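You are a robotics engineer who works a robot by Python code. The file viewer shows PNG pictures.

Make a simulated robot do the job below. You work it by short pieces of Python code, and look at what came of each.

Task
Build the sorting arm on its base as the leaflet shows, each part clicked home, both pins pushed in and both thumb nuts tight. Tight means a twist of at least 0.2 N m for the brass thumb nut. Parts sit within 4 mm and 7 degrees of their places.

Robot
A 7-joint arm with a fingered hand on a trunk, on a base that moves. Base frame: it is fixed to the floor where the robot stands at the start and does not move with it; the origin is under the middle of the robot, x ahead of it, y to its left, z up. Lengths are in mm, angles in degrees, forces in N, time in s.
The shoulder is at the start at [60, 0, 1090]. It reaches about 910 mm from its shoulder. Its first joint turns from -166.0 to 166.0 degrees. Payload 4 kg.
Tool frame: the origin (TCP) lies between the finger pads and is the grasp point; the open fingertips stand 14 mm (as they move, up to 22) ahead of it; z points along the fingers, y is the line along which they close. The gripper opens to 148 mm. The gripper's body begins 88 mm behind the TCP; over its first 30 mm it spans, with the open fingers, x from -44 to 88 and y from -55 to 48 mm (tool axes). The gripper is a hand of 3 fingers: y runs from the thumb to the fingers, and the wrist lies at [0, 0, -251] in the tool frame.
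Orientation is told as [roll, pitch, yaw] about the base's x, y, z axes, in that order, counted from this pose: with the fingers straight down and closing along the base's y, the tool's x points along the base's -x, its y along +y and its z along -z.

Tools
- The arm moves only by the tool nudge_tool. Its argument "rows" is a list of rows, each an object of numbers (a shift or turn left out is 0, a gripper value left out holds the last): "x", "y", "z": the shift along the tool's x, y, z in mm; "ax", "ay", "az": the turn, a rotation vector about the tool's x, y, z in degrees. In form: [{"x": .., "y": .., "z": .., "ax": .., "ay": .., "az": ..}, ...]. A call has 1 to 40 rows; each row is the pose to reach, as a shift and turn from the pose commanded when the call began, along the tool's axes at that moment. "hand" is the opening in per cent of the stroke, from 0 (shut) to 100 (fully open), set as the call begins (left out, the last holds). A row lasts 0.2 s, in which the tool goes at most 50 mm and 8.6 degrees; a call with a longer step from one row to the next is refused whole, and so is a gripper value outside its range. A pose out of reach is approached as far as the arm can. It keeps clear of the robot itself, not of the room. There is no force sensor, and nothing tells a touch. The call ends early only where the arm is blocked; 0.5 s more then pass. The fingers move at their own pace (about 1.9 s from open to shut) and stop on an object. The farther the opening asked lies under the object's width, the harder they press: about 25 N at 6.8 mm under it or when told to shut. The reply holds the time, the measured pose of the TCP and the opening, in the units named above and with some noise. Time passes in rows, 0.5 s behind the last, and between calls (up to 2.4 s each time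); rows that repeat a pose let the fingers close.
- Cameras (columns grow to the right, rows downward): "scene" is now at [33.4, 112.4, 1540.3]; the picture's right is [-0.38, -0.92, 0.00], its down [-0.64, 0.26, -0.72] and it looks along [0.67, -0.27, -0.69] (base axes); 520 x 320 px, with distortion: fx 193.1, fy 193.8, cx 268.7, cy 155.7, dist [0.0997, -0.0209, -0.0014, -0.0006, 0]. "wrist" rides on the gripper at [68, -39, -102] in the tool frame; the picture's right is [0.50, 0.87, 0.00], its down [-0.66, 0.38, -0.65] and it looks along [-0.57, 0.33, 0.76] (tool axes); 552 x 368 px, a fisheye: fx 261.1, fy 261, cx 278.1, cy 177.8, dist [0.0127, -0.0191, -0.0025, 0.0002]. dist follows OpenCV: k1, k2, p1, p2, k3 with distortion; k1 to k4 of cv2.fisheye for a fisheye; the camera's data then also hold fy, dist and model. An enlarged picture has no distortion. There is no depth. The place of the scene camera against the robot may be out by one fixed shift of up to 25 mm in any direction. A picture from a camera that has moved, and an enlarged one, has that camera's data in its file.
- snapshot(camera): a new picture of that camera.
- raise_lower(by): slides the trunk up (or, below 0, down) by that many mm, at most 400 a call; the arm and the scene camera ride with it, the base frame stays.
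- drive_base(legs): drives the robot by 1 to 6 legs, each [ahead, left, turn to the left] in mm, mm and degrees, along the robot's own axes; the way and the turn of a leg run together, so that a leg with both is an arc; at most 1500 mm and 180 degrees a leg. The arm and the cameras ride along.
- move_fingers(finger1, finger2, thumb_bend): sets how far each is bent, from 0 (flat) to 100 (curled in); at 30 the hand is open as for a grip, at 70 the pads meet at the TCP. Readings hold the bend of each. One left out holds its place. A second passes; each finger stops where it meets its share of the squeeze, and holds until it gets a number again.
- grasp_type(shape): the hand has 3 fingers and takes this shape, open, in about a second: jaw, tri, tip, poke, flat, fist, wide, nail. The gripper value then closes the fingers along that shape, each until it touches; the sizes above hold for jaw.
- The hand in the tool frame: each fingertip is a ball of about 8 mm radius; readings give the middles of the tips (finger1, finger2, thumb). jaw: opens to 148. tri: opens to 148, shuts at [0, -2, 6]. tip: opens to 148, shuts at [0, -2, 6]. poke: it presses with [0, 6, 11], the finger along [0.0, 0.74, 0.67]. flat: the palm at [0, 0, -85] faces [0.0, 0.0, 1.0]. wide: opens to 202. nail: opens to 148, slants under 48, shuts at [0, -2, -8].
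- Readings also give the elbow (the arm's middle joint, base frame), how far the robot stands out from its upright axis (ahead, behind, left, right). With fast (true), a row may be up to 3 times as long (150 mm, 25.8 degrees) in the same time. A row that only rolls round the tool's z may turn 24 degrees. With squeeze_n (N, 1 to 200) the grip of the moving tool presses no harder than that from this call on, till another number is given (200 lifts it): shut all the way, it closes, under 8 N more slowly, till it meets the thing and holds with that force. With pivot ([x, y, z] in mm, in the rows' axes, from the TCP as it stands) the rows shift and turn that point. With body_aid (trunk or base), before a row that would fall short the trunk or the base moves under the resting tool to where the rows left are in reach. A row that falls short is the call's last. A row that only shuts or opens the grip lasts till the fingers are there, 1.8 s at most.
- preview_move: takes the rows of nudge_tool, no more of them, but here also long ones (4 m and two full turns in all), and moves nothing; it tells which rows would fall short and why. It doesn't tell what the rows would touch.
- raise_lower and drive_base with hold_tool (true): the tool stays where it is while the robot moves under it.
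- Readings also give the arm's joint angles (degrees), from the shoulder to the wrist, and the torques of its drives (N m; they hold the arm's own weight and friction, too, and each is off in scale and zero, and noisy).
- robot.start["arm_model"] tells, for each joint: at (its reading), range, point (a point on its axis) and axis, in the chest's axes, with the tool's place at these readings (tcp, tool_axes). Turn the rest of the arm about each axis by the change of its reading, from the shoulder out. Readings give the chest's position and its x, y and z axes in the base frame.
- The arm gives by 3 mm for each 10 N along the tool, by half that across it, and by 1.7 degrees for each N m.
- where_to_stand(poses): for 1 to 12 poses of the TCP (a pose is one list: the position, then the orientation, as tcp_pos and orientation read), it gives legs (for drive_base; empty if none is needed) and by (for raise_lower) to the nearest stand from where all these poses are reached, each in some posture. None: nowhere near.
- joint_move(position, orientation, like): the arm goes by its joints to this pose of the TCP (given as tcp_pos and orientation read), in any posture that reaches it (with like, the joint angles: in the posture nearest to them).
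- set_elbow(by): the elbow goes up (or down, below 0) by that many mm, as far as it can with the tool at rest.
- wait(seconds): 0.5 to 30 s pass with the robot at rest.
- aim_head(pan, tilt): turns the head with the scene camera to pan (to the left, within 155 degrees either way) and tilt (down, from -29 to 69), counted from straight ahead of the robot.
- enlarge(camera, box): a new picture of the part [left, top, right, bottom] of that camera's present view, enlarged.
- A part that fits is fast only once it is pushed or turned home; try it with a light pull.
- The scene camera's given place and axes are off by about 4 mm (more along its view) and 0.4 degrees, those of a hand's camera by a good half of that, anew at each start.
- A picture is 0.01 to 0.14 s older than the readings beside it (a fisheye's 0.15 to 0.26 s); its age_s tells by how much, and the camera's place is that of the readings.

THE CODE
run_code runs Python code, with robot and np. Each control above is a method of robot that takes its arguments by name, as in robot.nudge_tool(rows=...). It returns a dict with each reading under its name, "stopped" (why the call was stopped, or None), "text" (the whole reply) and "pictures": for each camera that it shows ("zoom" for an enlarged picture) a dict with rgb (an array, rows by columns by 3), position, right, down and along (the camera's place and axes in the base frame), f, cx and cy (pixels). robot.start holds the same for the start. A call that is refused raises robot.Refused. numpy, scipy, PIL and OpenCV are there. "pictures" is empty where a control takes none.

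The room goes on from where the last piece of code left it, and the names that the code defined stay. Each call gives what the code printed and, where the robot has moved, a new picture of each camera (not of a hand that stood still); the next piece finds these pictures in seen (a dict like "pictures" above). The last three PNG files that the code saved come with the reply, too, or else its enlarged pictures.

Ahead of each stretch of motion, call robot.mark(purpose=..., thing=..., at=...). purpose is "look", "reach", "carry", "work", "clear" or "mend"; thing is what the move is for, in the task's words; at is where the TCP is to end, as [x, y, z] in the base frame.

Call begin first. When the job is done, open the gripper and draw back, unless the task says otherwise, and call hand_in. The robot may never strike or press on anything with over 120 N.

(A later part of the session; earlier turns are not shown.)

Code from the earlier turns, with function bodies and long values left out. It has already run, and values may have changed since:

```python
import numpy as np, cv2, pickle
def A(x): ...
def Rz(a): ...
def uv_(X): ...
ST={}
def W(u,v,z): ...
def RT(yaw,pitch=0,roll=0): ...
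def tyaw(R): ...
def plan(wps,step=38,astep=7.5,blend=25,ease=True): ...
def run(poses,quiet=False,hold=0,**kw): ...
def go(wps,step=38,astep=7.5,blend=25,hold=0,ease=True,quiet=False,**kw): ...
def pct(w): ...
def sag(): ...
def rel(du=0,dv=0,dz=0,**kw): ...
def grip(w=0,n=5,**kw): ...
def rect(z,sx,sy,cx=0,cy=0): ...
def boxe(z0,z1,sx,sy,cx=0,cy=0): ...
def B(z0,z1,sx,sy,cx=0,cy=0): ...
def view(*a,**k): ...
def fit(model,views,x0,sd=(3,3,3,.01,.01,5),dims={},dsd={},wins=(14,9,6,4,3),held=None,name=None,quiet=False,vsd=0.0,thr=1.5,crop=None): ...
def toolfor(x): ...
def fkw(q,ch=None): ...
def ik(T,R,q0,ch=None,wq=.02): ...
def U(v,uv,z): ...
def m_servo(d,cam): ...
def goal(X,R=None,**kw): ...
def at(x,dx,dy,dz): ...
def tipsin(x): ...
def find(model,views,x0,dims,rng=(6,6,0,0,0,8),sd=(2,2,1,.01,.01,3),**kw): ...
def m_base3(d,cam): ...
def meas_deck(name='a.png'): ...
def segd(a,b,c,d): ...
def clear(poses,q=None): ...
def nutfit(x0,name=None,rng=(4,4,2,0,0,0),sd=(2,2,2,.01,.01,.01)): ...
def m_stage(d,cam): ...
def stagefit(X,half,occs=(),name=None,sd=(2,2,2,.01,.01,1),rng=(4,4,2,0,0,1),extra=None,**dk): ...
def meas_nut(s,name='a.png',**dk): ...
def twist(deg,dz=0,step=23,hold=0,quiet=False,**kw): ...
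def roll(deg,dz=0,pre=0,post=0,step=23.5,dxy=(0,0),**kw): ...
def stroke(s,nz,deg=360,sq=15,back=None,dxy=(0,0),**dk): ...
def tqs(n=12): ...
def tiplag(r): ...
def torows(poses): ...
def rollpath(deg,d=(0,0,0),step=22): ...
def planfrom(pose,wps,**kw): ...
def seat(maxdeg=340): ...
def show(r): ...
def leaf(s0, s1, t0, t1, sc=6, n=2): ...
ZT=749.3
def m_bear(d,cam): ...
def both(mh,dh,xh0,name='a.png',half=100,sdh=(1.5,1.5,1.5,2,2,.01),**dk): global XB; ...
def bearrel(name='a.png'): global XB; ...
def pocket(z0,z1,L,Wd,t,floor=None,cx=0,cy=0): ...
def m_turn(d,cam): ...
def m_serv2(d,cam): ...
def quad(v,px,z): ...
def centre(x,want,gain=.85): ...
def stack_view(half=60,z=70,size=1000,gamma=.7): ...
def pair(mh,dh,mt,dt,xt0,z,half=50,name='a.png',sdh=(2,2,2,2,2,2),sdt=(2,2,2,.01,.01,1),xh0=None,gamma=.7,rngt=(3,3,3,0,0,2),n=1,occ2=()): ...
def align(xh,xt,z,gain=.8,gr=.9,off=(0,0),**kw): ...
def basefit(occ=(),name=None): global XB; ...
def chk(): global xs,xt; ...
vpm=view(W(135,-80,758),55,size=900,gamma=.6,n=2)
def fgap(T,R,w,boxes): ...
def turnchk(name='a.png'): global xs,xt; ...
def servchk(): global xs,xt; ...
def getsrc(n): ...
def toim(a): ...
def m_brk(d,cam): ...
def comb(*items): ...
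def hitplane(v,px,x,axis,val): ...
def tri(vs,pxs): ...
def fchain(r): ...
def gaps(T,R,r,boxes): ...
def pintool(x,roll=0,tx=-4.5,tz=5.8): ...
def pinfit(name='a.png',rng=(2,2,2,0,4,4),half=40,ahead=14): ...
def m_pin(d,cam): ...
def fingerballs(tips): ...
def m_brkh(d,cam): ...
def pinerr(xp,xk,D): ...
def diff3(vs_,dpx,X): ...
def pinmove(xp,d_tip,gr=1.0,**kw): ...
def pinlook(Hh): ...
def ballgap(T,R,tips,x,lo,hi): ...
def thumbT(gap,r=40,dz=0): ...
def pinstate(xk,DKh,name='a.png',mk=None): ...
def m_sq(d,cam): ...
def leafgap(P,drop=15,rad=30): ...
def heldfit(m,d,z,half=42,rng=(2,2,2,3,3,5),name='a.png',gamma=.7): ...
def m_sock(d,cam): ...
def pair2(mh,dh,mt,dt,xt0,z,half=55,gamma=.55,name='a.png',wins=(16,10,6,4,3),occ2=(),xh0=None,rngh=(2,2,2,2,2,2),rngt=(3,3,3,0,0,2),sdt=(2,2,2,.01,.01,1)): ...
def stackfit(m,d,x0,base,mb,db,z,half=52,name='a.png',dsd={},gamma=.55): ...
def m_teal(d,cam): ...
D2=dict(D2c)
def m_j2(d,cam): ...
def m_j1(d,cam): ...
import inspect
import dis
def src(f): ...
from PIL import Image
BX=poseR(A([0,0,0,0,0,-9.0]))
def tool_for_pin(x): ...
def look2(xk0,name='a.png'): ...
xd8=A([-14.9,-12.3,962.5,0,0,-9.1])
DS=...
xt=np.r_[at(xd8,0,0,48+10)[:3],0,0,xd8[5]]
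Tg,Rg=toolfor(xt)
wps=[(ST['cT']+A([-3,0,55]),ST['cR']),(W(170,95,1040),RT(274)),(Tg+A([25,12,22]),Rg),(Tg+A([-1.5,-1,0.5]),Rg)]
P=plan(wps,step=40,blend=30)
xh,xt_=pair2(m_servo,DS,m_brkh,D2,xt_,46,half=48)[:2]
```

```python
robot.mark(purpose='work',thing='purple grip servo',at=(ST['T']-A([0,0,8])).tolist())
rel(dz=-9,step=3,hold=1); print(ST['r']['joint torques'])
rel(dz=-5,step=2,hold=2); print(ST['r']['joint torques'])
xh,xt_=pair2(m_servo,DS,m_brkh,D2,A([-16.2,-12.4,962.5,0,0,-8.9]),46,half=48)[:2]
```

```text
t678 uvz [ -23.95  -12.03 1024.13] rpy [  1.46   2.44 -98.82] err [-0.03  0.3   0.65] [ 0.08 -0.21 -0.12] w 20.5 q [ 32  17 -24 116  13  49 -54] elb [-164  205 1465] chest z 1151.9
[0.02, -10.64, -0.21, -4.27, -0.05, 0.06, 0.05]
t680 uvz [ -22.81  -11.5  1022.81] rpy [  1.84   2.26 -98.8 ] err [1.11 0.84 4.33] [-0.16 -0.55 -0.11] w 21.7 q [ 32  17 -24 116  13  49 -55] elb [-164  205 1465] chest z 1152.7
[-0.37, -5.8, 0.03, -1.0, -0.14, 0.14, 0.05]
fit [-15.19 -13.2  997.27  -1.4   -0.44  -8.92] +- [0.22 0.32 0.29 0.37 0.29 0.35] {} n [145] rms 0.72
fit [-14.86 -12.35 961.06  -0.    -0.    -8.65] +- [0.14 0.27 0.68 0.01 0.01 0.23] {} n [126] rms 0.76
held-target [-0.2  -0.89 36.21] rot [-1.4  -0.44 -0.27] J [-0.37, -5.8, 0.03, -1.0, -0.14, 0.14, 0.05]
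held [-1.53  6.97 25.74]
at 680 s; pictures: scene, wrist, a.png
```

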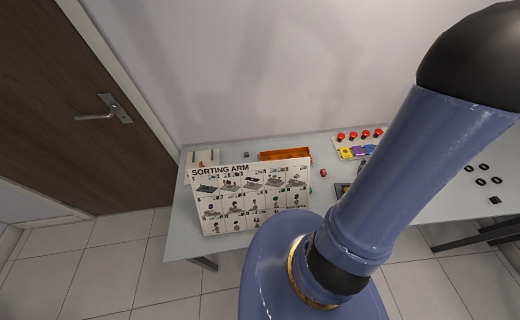

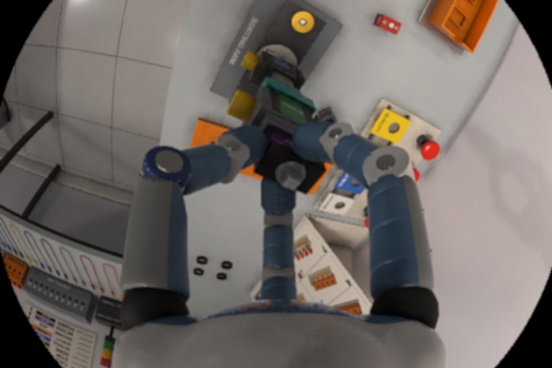

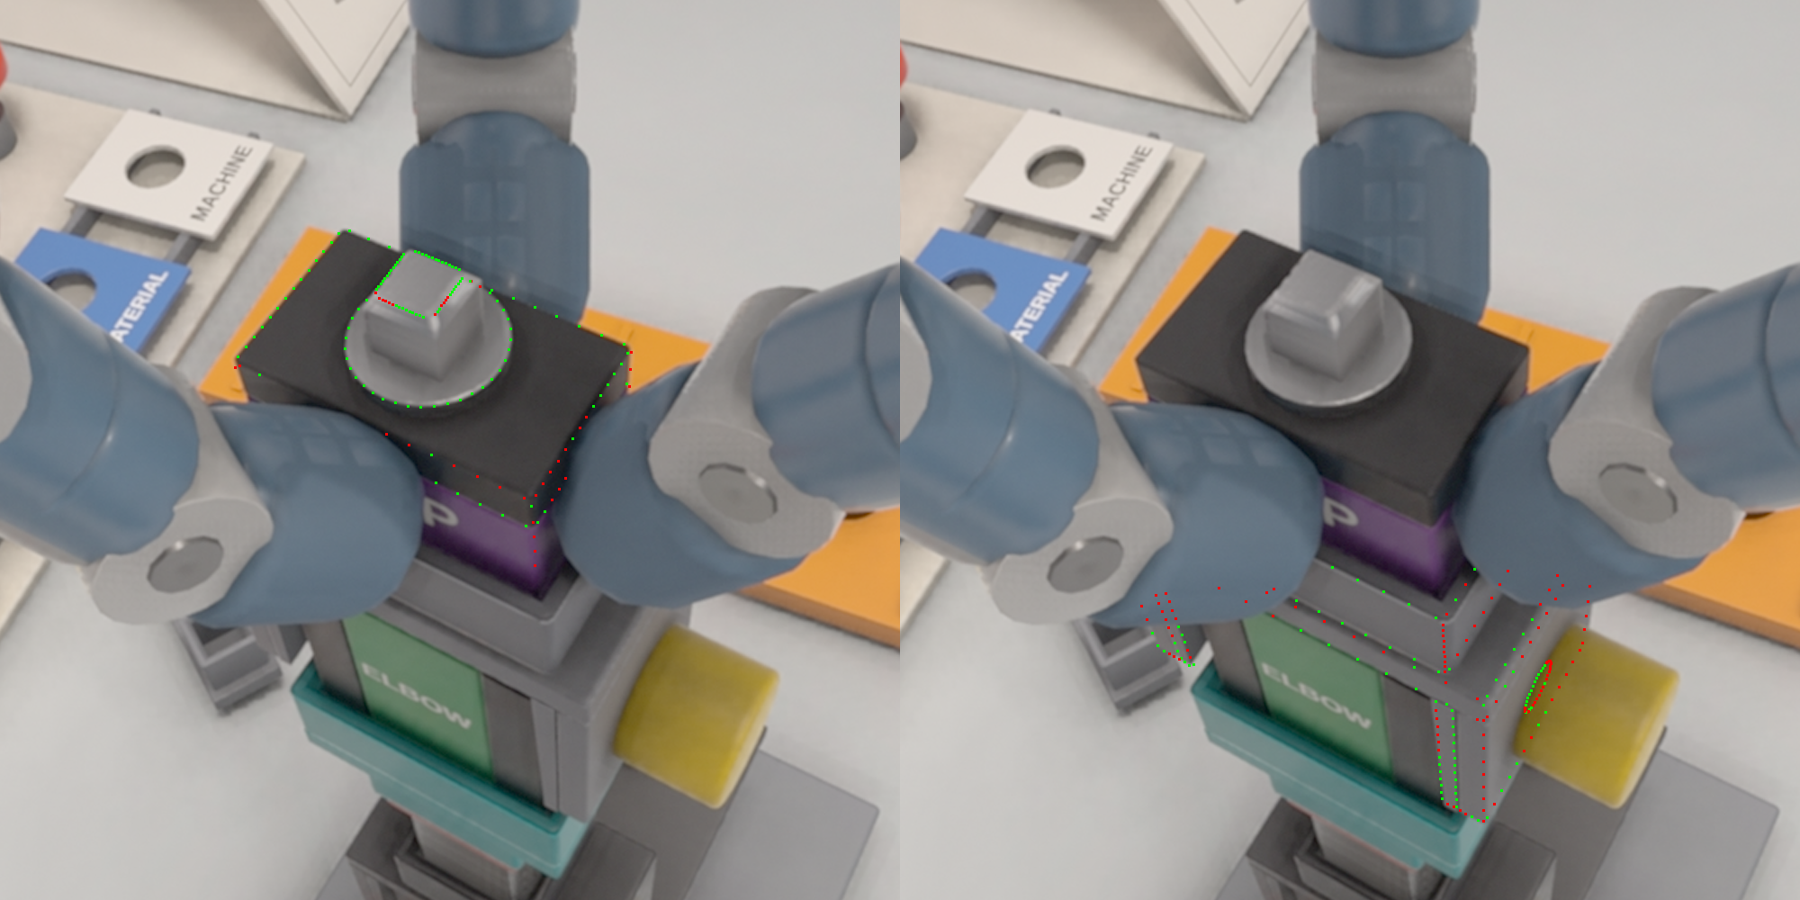

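```python
rel(dz=8.5,step=3,hold=2); print(ST['r']['joint torques'])
xh,xt_=pair2(m_servo,DS,m_brkh,D2,A([-15.6,-12.4,962.5,0,0,-8.9]),46,half=48)[:2]
```

```text
t682 uvz [ -23.54  -12.9  1023.82] rpy [  1.43   2.43 -98.83] err [ 0.38 -0.57 -3.16] [ 0.07 -0.17 -0.12] w 19.5 q [ 32  17 -24 116  12  50 -54] elb [-163  207 1463] chest z 1152.0
[-0.22, -13.85, -0.58, -6.91, 0.21, 0.17, 0.03]
fit [-15.75 -14.72 996.91  -0.96   0.09  -9.21] +- [0.21 0.32 0.28 0.4  0.28 0.37] {} n [154] rms 0.69
fit [-15.64 -13.27 962.13  -0.    -0.    -8.68] +- [0.14 0.27 0.68 0.01 0.01 0.2 ] {} n [125] rms 0.73
held-target [ 0.11 -1.46 34.78] rot [-0.96  0.09 -0.53] J [-0.22, -13.85, -0.58, -6.91, 0.21, 0.17, 0.03]
held [-1.74  7.31 27.06]
at 682 s; pictures: scene, wrist, a.png
```

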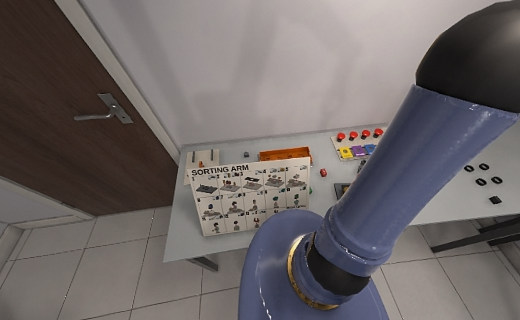

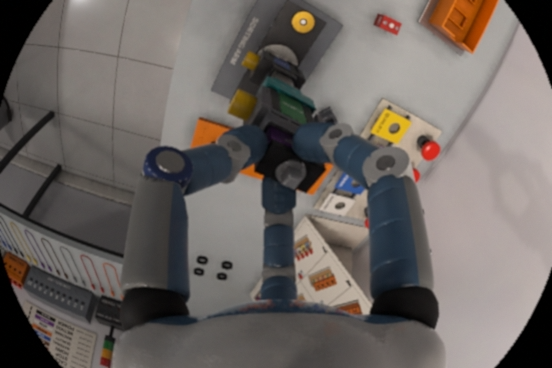

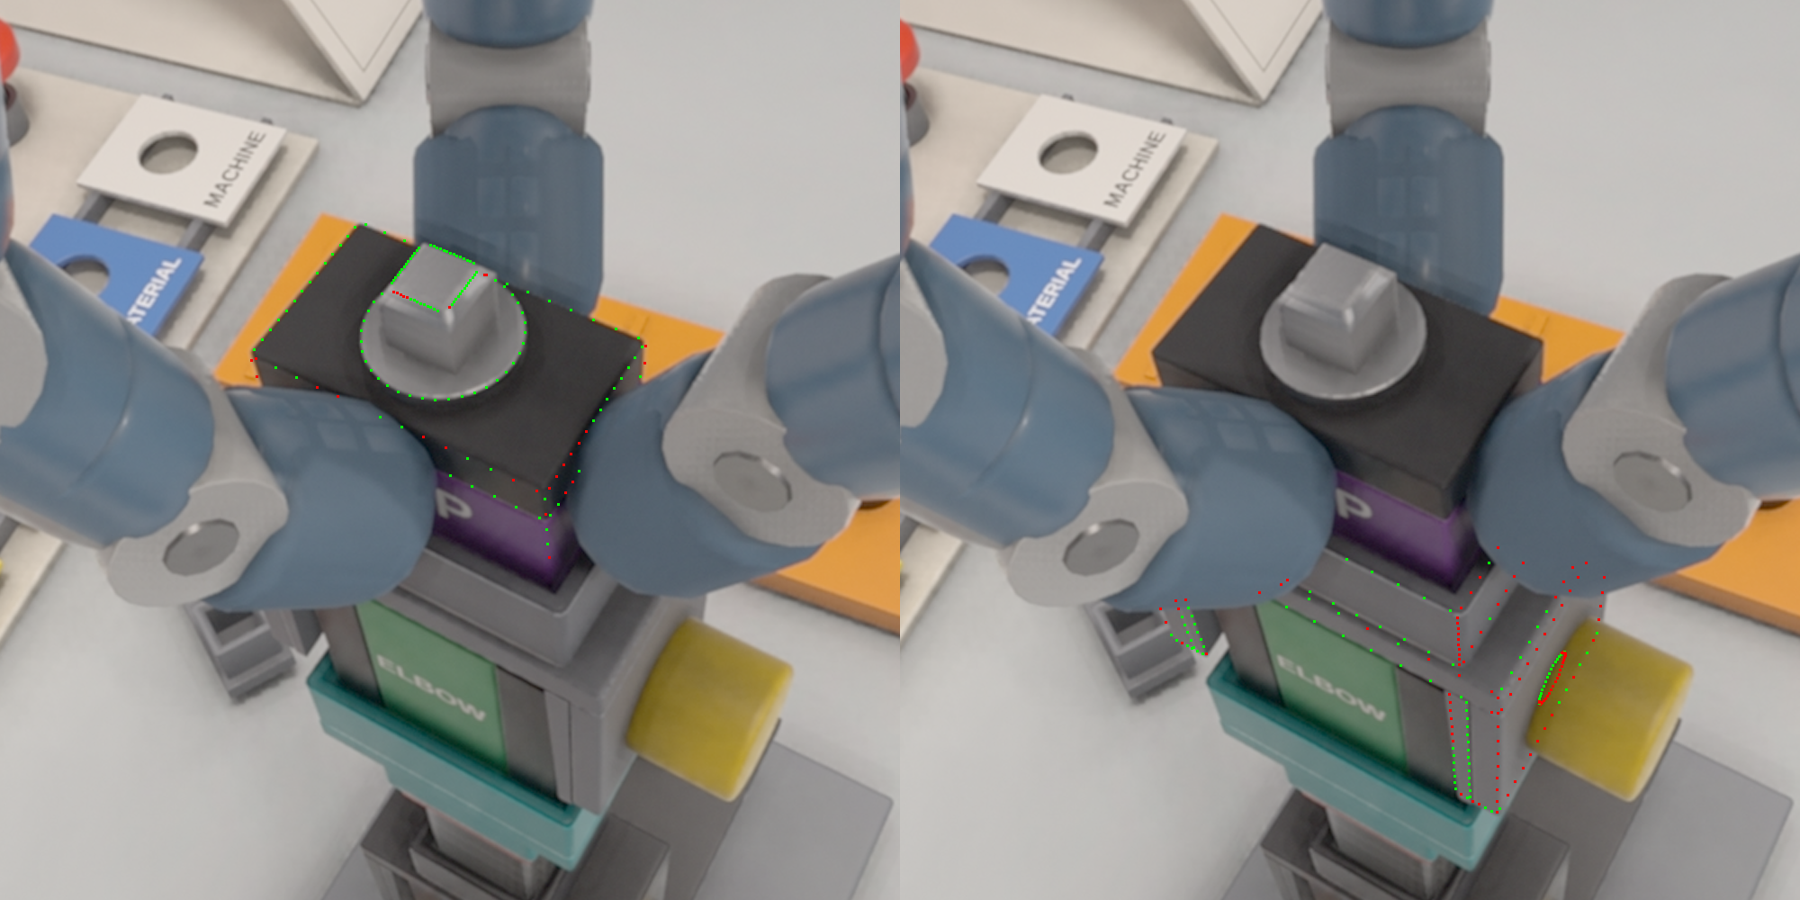

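```python
robot.mark(purpose='clear',thing='purple grip servo',at=(ST['T']+A([0,0,35])).tolist())
rel(dz=-2.8,step=3,hold=0)
grip(46,3,squeeze_n=30)
xpu,_=None,None
v=view(W(-15,-12,1012),45,size=1000,gamma=.55,n=2)
xd9,_=find(m_brkh,[v],A([-15.6,-12.4,962.5,0,0,-8.9]),D2,rng=(3,3,3,0,0,2),sd=(2,2,2,.01,.01,1),name='b.png')
xpu,_=find(m_servo,[v],np.r_[at(xd9,0,0,35.9)[:3],0,0,xd9[5]],DS,rng=(2,2,2,0,0,2),sd=(2,2,2,.01,.01,1),name='a.png')
print(xd9,xpu)
Image.fromarray(vpm['rgb']).save('c.png'); print(vpm['cam'],uv_(A(vpm['position'])))
```

```text
t682 uvz [ -22.52  -11.21 1022.29] rpy [  1.53   2.26 -98.76] err [ 1.4   1.12 -1.89] [-0.11 -0.25 -0.06] w 20.5 q [ 32  17 -24 116  13  49 -54] elb [-163  207 1463] chest z 1152.2
t684 uvz [ -21.93  -10.79 1024.16] rpy [  1.49   2.44 -98.68] err [ 1.99  1.54 -0.02] [ 0.07 -0.24  0.02] w 45.8 q [ 32  17 -24 116  13  49 -54] elb [-166  208 1461] chest z 1152.1
   tips [[27.6, 14.7, 5.9], [-27.1, 16.3, 5.7], [0.5, -31.1, 5.9]] [58.0, 58.0, 58.0]
fit [-14.4  -11.6  962.82   0.    -0.    -8.96] +- [0.08 0.16 0.34 0.01 0.01 0.14] {} n [177] rms 0.81
fit [-13.99 -12.31 998.14  -0.     0.    -8.68] +- [0.07 0.13 0.18 0.01 0.01 0.22] {} n [210] rms 0.75
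[-14.4  -11.6  962.82   0.    -0.    -8.96] [-13.99 -12.31 998.14  -0.     0.    -8.68]
wrist [205.9  -44.68 925.3 ]
at 684 s; pictures: scene, wrist, b.png, a.png, c.png
```

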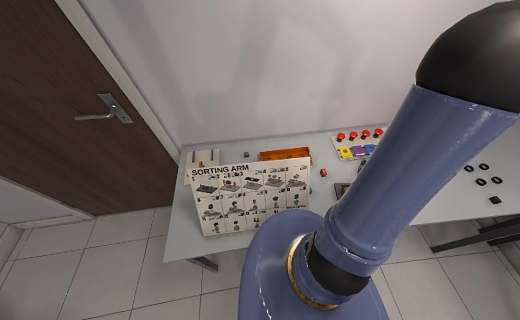

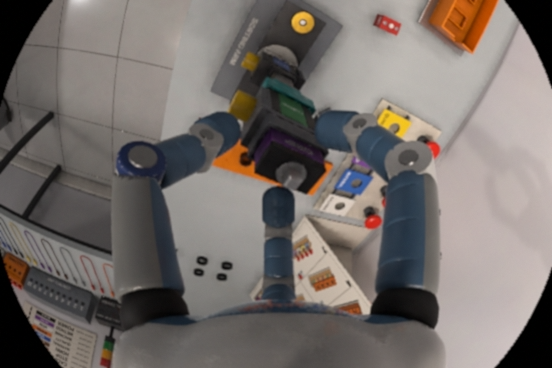

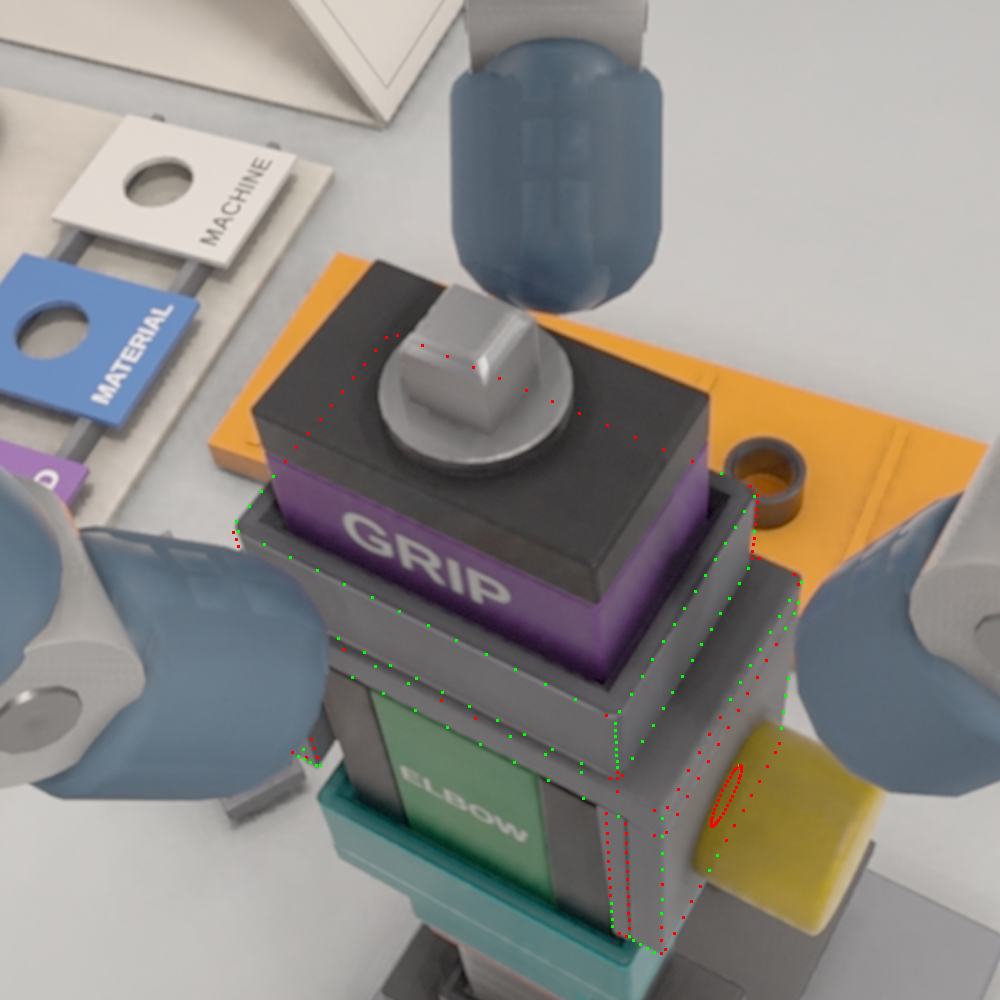

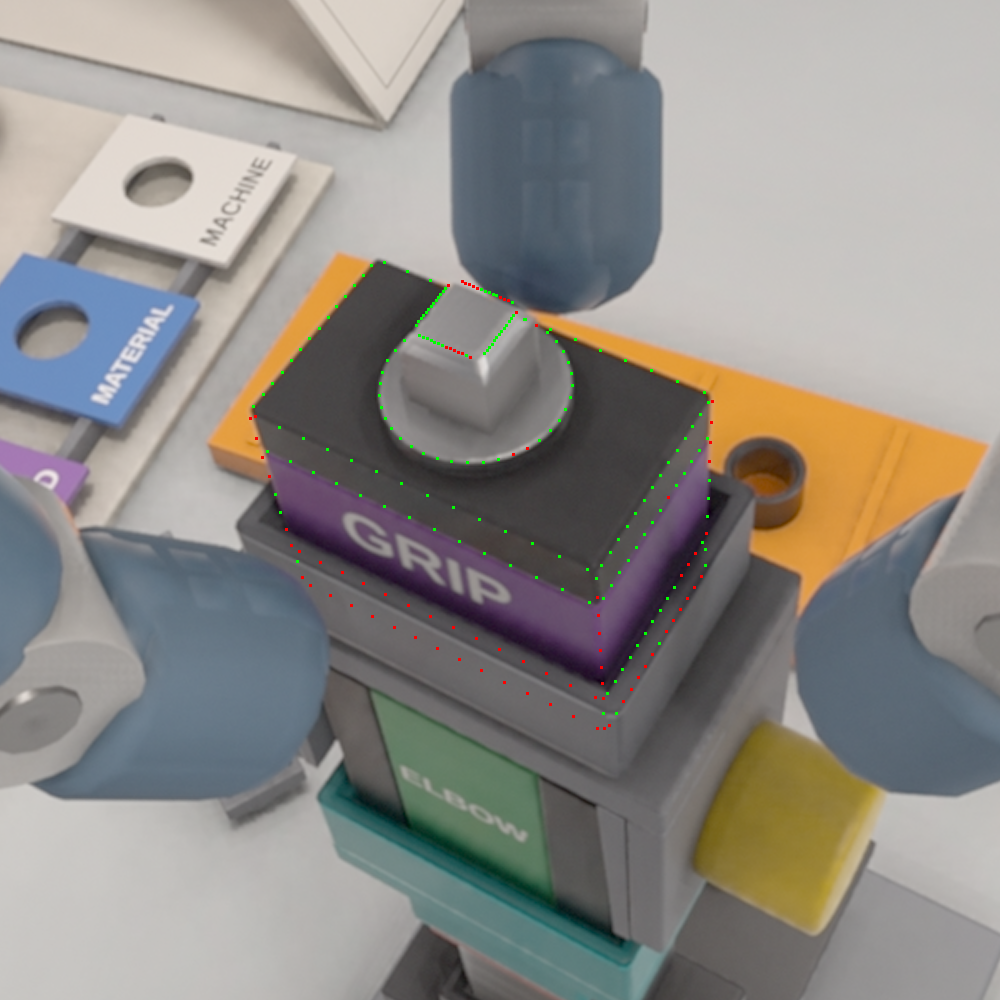

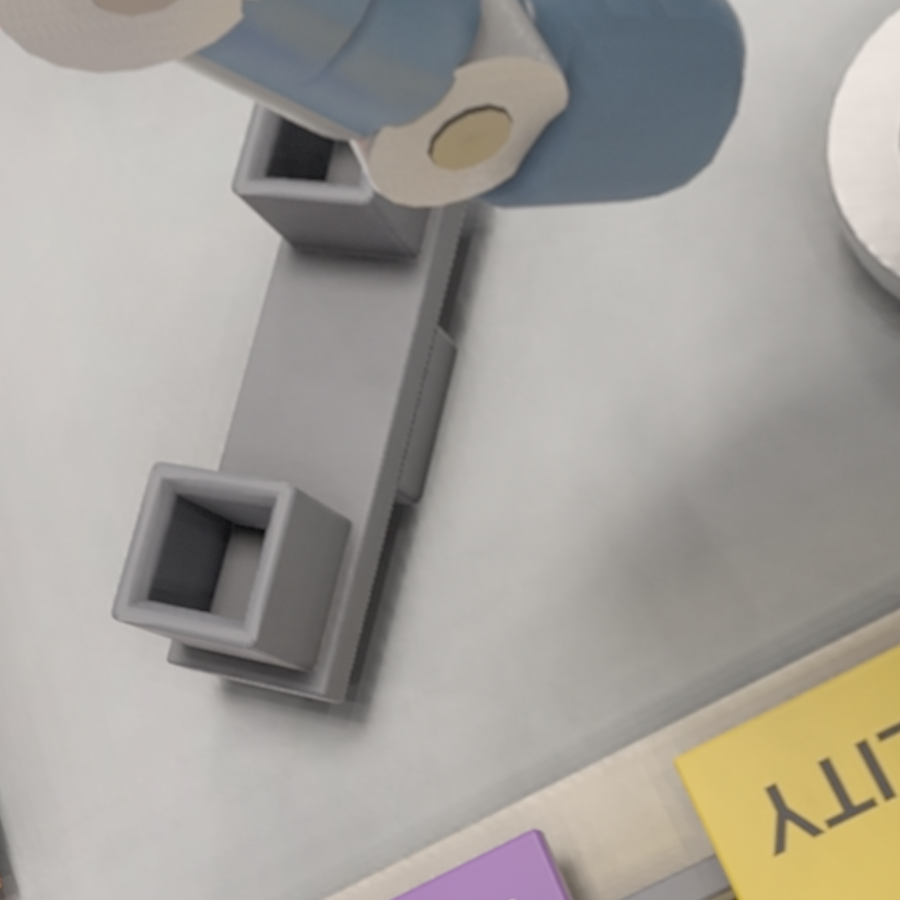

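```python
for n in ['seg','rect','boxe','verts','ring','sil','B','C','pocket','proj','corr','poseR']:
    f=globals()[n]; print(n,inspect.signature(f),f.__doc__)
dis.dis(m_servo)
dis.dis(pocket)
```

```text
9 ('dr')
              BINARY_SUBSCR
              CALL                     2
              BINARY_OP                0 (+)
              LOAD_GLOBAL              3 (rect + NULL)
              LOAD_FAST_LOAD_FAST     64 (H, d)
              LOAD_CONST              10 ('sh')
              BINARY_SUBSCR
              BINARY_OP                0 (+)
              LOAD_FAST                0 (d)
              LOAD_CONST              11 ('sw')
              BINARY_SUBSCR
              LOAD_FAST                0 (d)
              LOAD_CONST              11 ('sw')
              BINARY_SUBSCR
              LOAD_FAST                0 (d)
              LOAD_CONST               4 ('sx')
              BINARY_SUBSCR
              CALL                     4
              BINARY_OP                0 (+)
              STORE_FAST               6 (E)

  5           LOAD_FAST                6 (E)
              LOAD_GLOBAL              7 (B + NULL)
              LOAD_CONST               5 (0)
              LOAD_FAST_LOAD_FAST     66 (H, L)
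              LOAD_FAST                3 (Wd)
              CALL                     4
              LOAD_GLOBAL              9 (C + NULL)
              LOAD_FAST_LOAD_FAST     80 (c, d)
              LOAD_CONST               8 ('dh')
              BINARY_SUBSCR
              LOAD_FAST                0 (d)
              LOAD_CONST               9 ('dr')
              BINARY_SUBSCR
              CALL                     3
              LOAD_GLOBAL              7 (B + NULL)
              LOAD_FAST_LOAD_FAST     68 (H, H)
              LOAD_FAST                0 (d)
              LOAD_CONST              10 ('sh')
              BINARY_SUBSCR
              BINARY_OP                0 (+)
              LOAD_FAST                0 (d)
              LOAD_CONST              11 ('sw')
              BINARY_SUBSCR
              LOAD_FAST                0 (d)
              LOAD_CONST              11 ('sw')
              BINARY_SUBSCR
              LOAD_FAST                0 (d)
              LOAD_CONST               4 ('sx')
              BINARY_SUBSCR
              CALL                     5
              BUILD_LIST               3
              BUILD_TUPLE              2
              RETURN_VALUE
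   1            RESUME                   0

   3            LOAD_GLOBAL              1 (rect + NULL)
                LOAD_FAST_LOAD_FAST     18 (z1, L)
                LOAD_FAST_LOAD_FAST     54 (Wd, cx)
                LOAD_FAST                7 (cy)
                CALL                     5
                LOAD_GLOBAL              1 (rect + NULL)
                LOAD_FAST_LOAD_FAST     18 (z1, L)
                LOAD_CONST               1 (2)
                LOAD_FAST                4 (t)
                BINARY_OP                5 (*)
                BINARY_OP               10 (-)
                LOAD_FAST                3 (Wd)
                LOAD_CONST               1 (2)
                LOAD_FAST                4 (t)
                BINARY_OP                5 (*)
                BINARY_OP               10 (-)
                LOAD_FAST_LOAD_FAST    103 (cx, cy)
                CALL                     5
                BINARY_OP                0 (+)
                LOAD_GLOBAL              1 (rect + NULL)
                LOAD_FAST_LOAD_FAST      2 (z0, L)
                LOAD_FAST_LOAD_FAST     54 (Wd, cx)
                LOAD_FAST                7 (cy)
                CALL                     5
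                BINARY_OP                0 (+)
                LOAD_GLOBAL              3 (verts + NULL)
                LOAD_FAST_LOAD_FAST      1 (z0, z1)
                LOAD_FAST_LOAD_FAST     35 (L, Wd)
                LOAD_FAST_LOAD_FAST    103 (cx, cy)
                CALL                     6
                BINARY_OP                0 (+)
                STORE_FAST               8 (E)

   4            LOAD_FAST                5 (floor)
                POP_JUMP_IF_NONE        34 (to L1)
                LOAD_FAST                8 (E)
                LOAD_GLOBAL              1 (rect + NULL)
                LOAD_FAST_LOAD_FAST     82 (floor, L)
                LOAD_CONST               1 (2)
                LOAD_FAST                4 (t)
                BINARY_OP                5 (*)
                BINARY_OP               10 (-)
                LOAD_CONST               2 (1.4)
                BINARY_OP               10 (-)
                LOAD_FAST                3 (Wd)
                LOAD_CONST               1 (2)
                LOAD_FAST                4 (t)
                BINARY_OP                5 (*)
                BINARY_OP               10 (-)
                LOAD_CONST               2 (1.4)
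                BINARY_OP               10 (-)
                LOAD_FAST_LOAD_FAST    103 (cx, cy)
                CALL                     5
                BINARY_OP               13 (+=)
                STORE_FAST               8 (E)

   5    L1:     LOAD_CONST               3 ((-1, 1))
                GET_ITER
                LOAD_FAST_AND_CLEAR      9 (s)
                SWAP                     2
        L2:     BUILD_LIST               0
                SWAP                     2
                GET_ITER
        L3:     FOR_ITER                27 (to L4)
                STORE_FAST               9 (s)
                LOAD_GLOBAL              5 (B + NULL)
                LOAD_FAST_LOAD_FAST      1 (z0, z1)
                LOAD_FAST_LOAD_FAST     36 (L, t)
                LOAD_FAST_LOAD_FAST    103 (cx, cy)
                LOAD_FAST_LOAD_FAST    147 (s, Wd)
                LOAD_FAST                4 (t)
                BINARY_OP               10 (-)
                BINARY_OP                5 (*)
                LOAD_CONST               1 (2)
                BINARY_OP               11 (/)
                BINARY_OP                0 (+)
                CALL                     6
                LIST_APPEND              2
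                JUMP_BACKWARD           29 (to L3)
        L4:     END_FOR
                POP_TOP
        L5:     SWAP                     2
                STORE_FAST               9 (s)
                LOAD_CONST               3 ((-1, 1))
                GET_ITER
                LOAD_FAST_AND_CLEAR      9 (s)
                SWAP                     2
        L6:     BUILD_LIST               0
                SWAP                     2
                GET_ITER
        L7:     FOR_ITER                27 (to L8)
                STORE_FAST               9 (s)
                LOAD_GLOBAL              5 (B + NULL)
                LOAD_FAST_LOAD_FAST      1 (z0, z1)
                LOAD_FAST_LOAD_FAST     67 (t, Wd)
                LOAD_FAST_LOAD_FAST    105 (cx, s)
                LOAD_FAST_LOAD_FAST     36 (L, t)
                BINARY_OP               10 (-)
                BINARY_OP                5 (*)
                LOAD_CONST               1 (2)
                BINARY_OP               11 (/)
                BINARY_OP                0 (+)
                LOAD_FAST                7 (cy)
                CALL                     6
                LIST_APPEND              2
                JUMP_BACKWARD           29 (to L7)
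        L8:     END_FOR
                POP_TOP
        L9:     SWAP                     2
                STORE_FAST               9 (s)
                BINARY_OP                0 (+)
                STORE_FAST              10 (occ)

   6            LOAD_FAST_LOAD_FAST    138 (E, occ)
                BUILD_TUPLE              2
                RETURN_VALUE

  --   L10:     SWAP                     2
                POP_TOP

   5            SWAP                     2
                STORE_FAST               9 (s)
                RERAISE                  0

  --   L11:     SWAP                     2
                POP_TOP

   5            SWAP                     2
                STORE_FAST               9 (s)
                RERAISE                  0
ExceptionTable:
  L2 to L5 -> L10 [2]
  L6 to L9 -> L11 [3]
at 684 s; pictures: none, as the robot has not moved
```

```python
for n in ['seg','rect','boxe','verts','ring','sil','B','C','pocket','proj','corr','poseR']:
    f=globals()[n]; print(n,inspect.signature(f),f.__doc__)
def m_palm(d,cam):
    # origin: underside of the hub; x along the bar
    z1=d['hh']; z2=z1+d['tb']; z3=z2+d['hs']
    E=boxe(z1,z2,d['L'],d['W'])+boxe(0,z1,d['HL'],d['HW']); occ=[B(z1,z2,d['L'],d['W']),B(0,z1,d['HL'],d['HW'])]
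    for s in (-1,1):
        e,o=pocket(z2,z3,d['S'],d['S'],d['t'],None,s*d['c'],0)
        E=E+e+rect(z2,d['S']-2*d['ti'],d['S']-2*d['ti'],s*d['c'],0); occ=occ+o
    return E,occ
DM=dict(hh=8,tb=5,hs=14,L=74,W=24,HL=22,HW=22,S=18,t=1.8,ti=3.1,c=26.5)
vp2=view(W(118,-90,765),50,size=900,gamma=.55,n=2,name='b.png')
for p in [(170,658),(345,700),(113,612),(255,642),(292,484),(157,463),(233,188),(415,503),(457,348)]:
    print(p,[np.round(U(vpm,p,z)[:2],1) for z in (ZT,ZT+8,ZT+13,ZT+27)])
```

```text
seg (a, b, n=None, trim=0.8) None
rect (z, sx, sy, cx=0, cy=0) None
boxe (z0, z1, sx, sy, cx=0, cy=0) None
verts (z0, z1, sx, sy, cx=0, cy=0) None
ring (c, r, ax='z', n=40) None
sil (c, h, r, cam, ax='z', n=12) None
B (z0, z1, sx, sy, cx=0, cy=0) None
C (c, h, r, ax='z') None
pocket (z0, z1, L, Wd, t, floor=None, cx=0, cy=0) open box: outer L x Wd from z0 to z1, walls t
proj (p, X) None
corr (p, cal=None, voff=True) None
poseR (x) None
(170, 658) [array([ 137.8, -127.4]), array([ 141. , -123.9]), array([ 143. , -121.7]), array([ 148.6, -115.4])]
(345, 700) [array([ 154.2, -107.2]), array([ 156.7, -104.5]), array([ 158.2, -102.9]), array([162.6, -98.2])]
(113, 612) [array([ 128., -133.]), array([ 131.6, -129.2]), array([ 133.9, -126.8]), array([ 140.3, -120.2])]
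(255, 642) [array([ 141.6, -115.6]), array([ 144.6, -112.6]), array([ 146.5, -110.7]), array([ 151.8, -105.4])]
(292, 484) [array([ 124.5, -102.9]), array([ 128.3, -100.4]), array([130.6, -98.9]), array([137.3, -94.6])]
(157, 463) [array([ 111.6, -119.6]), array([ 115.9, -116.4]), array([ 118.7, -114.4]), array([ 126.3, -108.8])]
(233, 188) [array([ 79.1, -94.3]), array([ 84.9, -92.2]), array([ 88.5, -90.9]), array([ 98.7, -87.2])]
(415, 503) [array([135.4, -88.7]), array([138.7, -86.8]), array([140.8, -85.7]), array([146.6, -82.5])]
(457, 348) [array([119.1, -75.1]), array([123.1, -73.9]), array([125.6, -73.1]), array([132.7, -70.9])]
at 684 s; pictures: b.png
```

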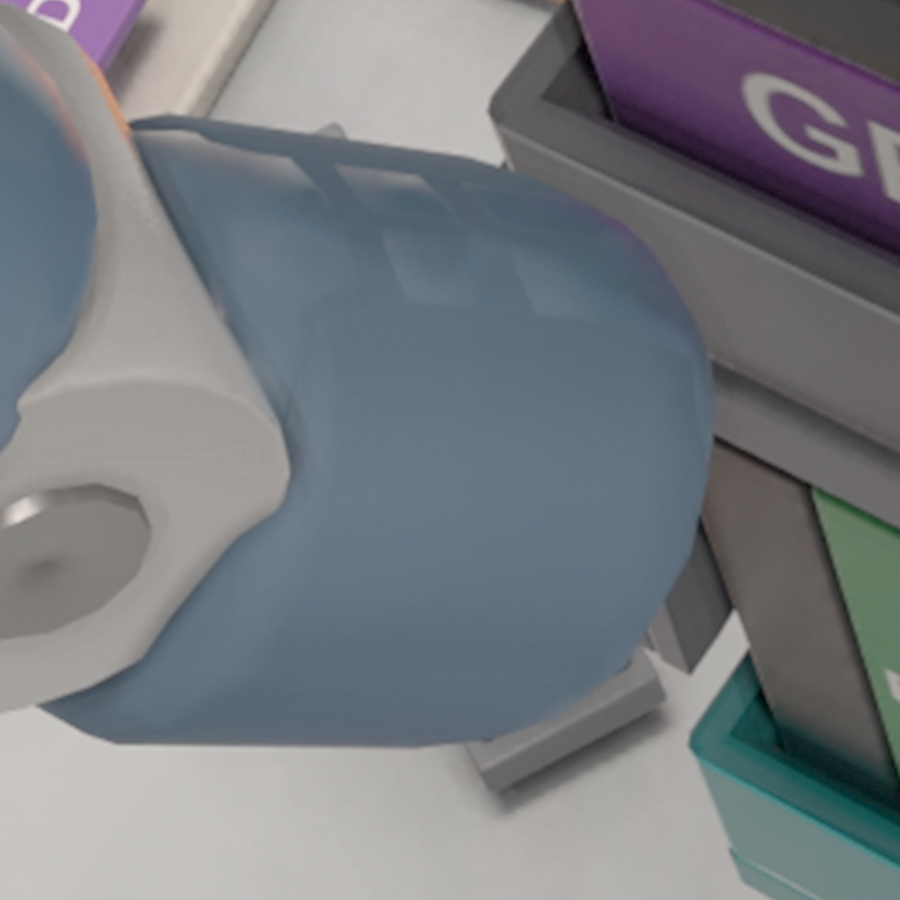

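```python
xm,DM=fit(m_palm,[vpm],[118,-90.5,ZT,0,0,-38.6],sd=(3,3,.01,.01,.01,3),dims=DM,dsd=dict(hh=2,tb=1.5,hs=2,L=3,W=2,HL=3,HW=3,S=1.5,t=.7,ti=.7,c=2),wins=(30,20,14,9,6,4),name='a.png')
print(xm,DM)
```

```text
fit [120.5  -90.02 749.3   -0.    -0.   -38.35] +- [0.24 0.15 0.01 0.01 0.01 0.13] {'hh': 8.32, 'tb': 6.08, 'hs': 16.4, 'L': 70.08, 'W': 21.97, 'HL': 21.45, 'HW': 21.95, 'S': 18.42, 't': 2.9, 'ti': 2.85, 'c': 26.04} n [302] rms 0.74
[120.5  -90.02 749.3   -0.    -0.   -38.35] {'hh': np.float64(8.322773396257174), 'tb': np.float64(6.083029444867041), 'hs': np.float64(16.402444332298835), 'L': np.float64(70.08308083088592), 'W': np.float64(21.974441650225845), 'HL': np.float64(21.44812031325131), 'HW': np.float64(21.945421224566765), 'S': np.float64(18.41791154405324), 't': np.float64(2.8951216856386828), 'ti': np.float64(2.8514710283369333), 'c': np.float64(26.040542332280303)}
at 684 s; pictures: a.png
```

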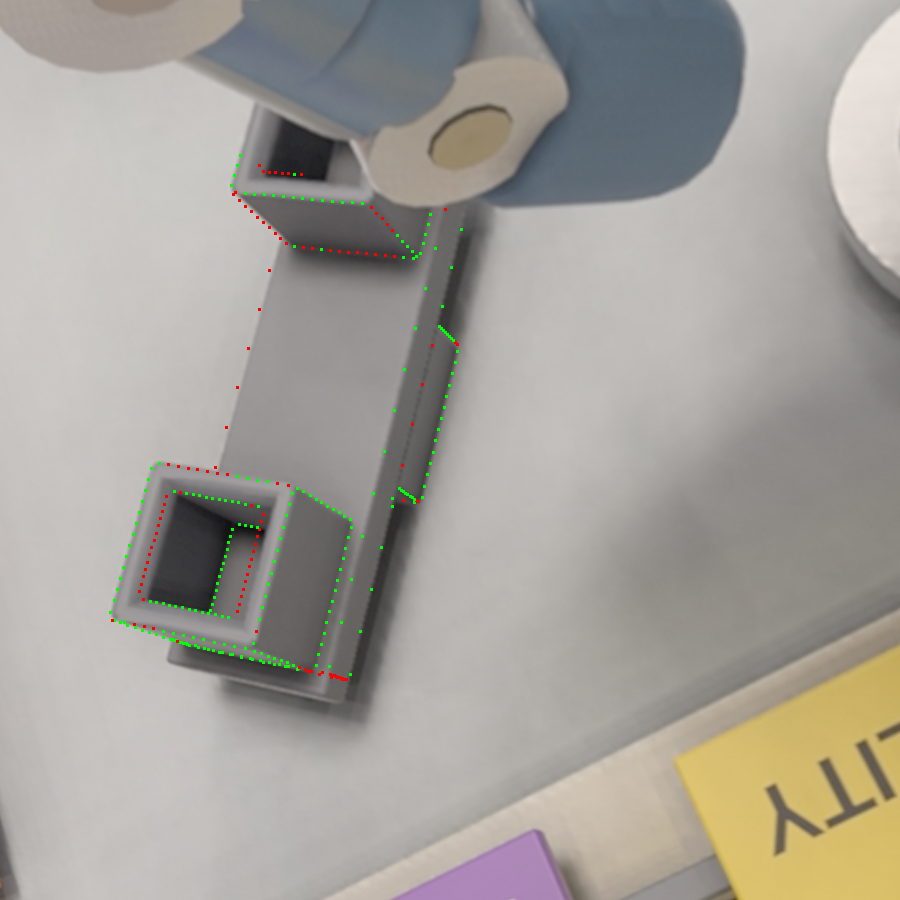

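```python
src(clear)
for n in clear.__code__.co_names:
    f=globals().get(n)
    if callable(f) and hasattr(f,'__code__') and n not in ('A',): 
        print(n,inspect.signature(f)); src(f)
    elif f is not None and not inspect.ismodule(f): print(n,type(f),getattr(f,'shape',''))
```

```text
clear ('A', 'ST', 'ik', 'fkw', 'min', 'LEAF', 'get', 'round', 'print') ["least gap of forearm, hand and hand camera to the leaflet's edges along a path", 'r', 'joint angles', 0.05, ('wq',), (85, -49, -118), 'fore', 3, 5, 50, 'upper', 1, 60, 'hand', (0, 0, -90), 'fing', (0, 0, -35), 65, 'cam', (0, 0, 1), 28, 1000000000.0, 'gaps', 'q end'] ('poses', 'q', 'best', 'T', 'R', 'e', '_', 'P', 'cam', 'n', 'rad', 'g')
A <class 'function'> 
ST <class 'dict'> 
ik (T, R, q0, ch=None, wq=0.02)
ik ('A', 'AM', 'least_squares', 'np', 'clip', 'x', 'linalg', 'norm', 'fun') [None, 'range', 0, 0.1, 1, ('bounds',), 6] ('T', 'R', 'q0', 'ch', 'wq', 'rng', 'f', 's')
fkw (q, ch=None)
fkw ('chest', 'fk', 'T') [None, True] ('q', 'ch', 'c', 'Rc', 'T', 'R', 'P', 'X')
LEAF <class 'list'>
at 684 s; pictures: none, as the robot has not moved
```

```python
q=A(ST['r']['joint angles']); out=fkw(q); print(len(out)); Pj=out[-1] if len(out)==3 else out[2]
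print(np.round([uv_(p) for p in Pj]))
def segd(a,b,c,d,n=40):
    s=np.linspace(0,1,n)[:,None]; X=a+(b-a)*s; Y=c+(d-c)*s
    return np.linalg.norm(X[:,None]-Y[None],axis=2).min()
def towergap(poses,top=1037,rad=30,q=None):
    q=A(ST['r']['joint angles']) if q is None else A(q); best={}
    t0=W(-15,-12,800); t1=W(-15,-12,top-10)
    for T,R in poses:
        q=ik(T,R,q,wq=0.05)[0]; P=fkw(q)[2]
        cam=T+R@A([85,-49,-118])
        for n,(a,b,r) in dict(fore=(P[3],P[5],50),hand=(P[5],T+R@A([0,0,-90]),55),fing=(T+R@A([0,0,-35]),T+R@A([0,0,-36]),62),cam=(cam,cam+A([0,0,1]),28)).items():
            best[n]=min(best.get(n,1e9),round(segd(A(a),A(b),t0,t1)-r-rad))
    print('tower',best,'q',np.round(q)); return q
ywp=xm[5]+240
Rm=RT(ywp); print(ywp)
# TCP: fingers 1 and thumb on the camera side, finger 2 opposite
def palmT(x,z,dy): return W(*at(x,0,dy,z)[:3])
Tm=palmT(xm,19,6.5); print(uv_(Tm))
wps=[(ST['cT']+A([0,0,42]),RT(261)),(W(95,-70,1050),RT(235)),(W(124,-88,900),Rm),(Tm+A([0,0,50]),Rm),(Tm,Rm)]
P=plan(wps,step=40,blend=30); print(len(P)); clear(P); towergap(P[5:]); towergap(P[8:])
for p in P: print(np.round(uv_(p[0])))
```

```text
3
[[-270.  288.  990.]
 [-270.  288. 1152.]
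 [-244.  272. 1249.]
 [-166.  205. 1464.]
 [-111.  119. 1422.]
 [ -32.  -25. 1276.]
 [ -29.  -22. 1206.]]
201.64724634617465
[124.53 -84.92 768.3 ]
14
gaps {'fore': 192, 'upper': 195, 'hand': 236, 'fing': 201, 'cam': 216} q end [ 29.  68. -22.  78.  33.  40.   4.]
tower {'fore': 41, 'hand': 61, 'fing': 42, 'cam': 117} q [ 29.  68. -23.  78.  34.  41.   3.]
tower {'fore': 41, 'hand': 67, 'fing': 60, 'cam': 129} q [ 29.  69. -24.  78.  35.  41.   3.]
[ -24.  -12. 1040.]
[ -15.  -17. 1060.]
[  15.  -31. 1061.]
[  49.  -47. 1056.]
[  81.  -63. 1050.]
[  99.  -72. 1029.]
[106. -77. 996.]
[112. -81. 962.]
[118. -85. 929.]
[123. -87. 894.]
[124. -86. 855.]
[124. -85. 816.]
[125. -85. 784.]
[125. -85. 768.]
at 684 s; pictures: none, as the robot has not moved
```

```python
Tm=palmT(xm,19,5.8)
robot.mark(purpose='reach',thing='palm',at=Tm.tolist())
wps=[(ST['cT']+A([0,0,44]),RT(261)),(W(95,-70,1052),RT(235)),(W(124,-88,900),Rm),(Tm+A([0,0,42]),Rm)]
go(wps,step=40,blend=28,hold=2,hand=pct(56))
v=view(W(*at(xm,0,0,15)[:3]),52,size=1000,gamma=.55,n=2)
DM['L']=75.5; DM['t']=2.6
xm2,DM2=fit(m_palm,[v,vpm],xm,sd=(3,3,1,.01,.01,3),dims=DM,dsd=dict(hh=1,tb=1,hs=1,L=2,W=1,HL=1.5,HW=1,S=1,t=.7,ti=.7,c=1),wins=(20,14,9,6,4),name='a.png',vsd=2)
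print(xm2,tipsin(xm2)); vm2=v
```

```text
t687 uvz [126.18 -83.97 808.33] rpy [   0.15    0.05 -158.53] err [ 2.08  1.5  -1.97] [-0.11 -0.1  -0.18] w 55.1 q [ 28  63 -24  80  32  44   4] elb [   1  127 1271] chest z 1151.7
fit [120.29 -89.92 749.14  -0.    -0.   -38.2 ] +- [1.37 1.34 0.94 0.01 0.01 0.08] {'hh': 8.72, 'tb': 6.0, 'hs': 16.65, 'L': 75.43, 'W': 21.51, 'HL': 21.83, 'HW': 21.21, 'S': 18.32, 't': 2.7, 'ti': 2.71, 'c': 25.89} n [332, 349] rms 0.83 voff [-0.75  0.06 -1.04  0.66 -0.01  0.37]
[120.29 -89.92 749.14  -0.    -0.   -38.2 ] [[ 32.02  25.94  53.37]
 [  1.35 -28.06  53.32]
 [-29.59  26.19  52.51]]
at 687 s; pictures: scene, wrist, a.png
```

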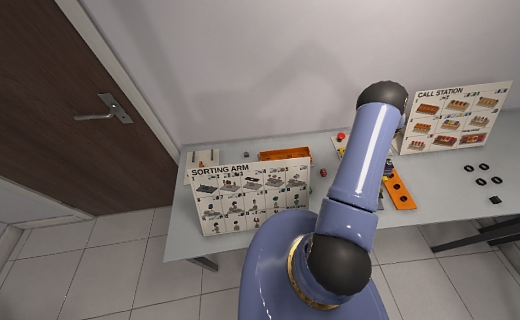

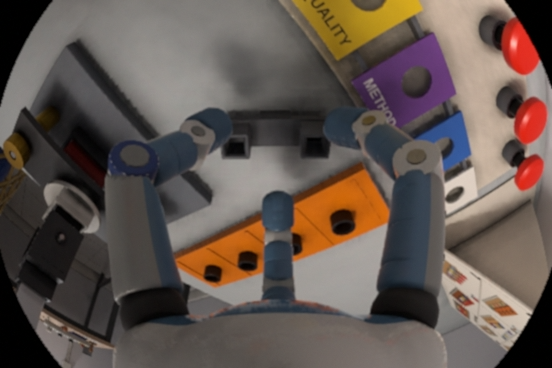

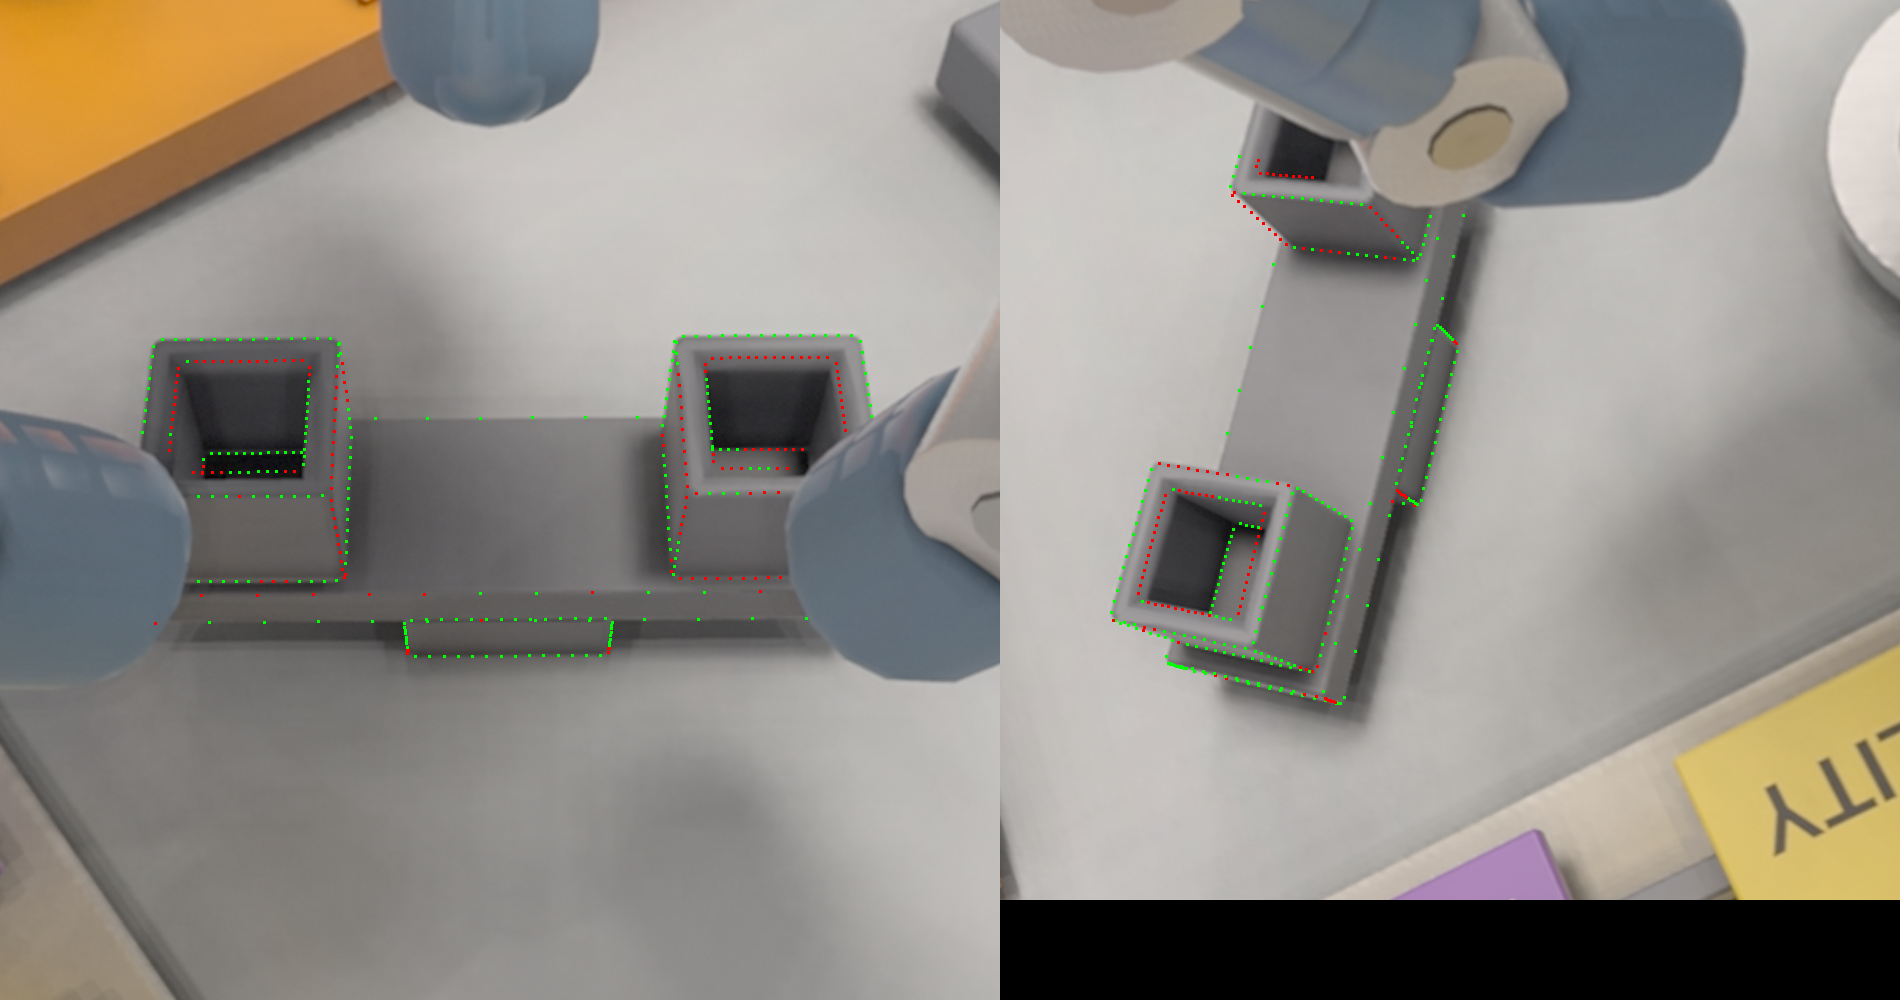

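```python
DM=DM2
xm3,_=fit(m_palm,[vm2],xm2,sd=(2,2,2,.01,.01,2),dims=DM,wins=(9,6,4,3))
goal(at(xm3,0,5.5,18.6)[:3],RT(xm3[5]+240),step=18,hold=2)
v=view(W(*at(xm3,0,0,15)[:3]),52,size=1000,gamma=.55,n=2)
xm4,_=find(m_palm,[v],xm3,DM,rng=(3,3,3,0,0,2),sd=(2,2,2,.01,.01,2),name='a.png')
print(xm4,tipsin(xm4),Rz(-xm4[5])@(uv_(ST['T'])-xm4[:3]))
```

```text
fit [119.53 -89.94 748.09  -0.    -0.   -38.04] +- [0.07 0.09 0.17 0.01 0.01 0.09] {} n [323] rms 0.68
t689 uvz [122.57 -85.58 768.34] rpy [   0.1     0.11 -157.94] err [ 1.74  1.53 -0.32] [-0.05 -0.14  0.1 ] w 55.1 q [ 30  68 -23  78  33  41   3] elb [   6  114 1245] chest z 1151.7
fit [120.43 -89.39 748.48  -0.    -0.   -38.01] +- [0.07 0.08 0.12 0.01 0.01 0.1 ] {} n [351] rms 0.84
[120.43 -89.39 748.48  -0.    -0.   -38.01] [[ 30.28  22.17  14.05]
 [ -0.01 -32.04  13.94]
 [-31.33  21.99  13.2 ]] [-0.66  4.32 19.86]
at 689 s; pictures: scene, wrist, a.png
```

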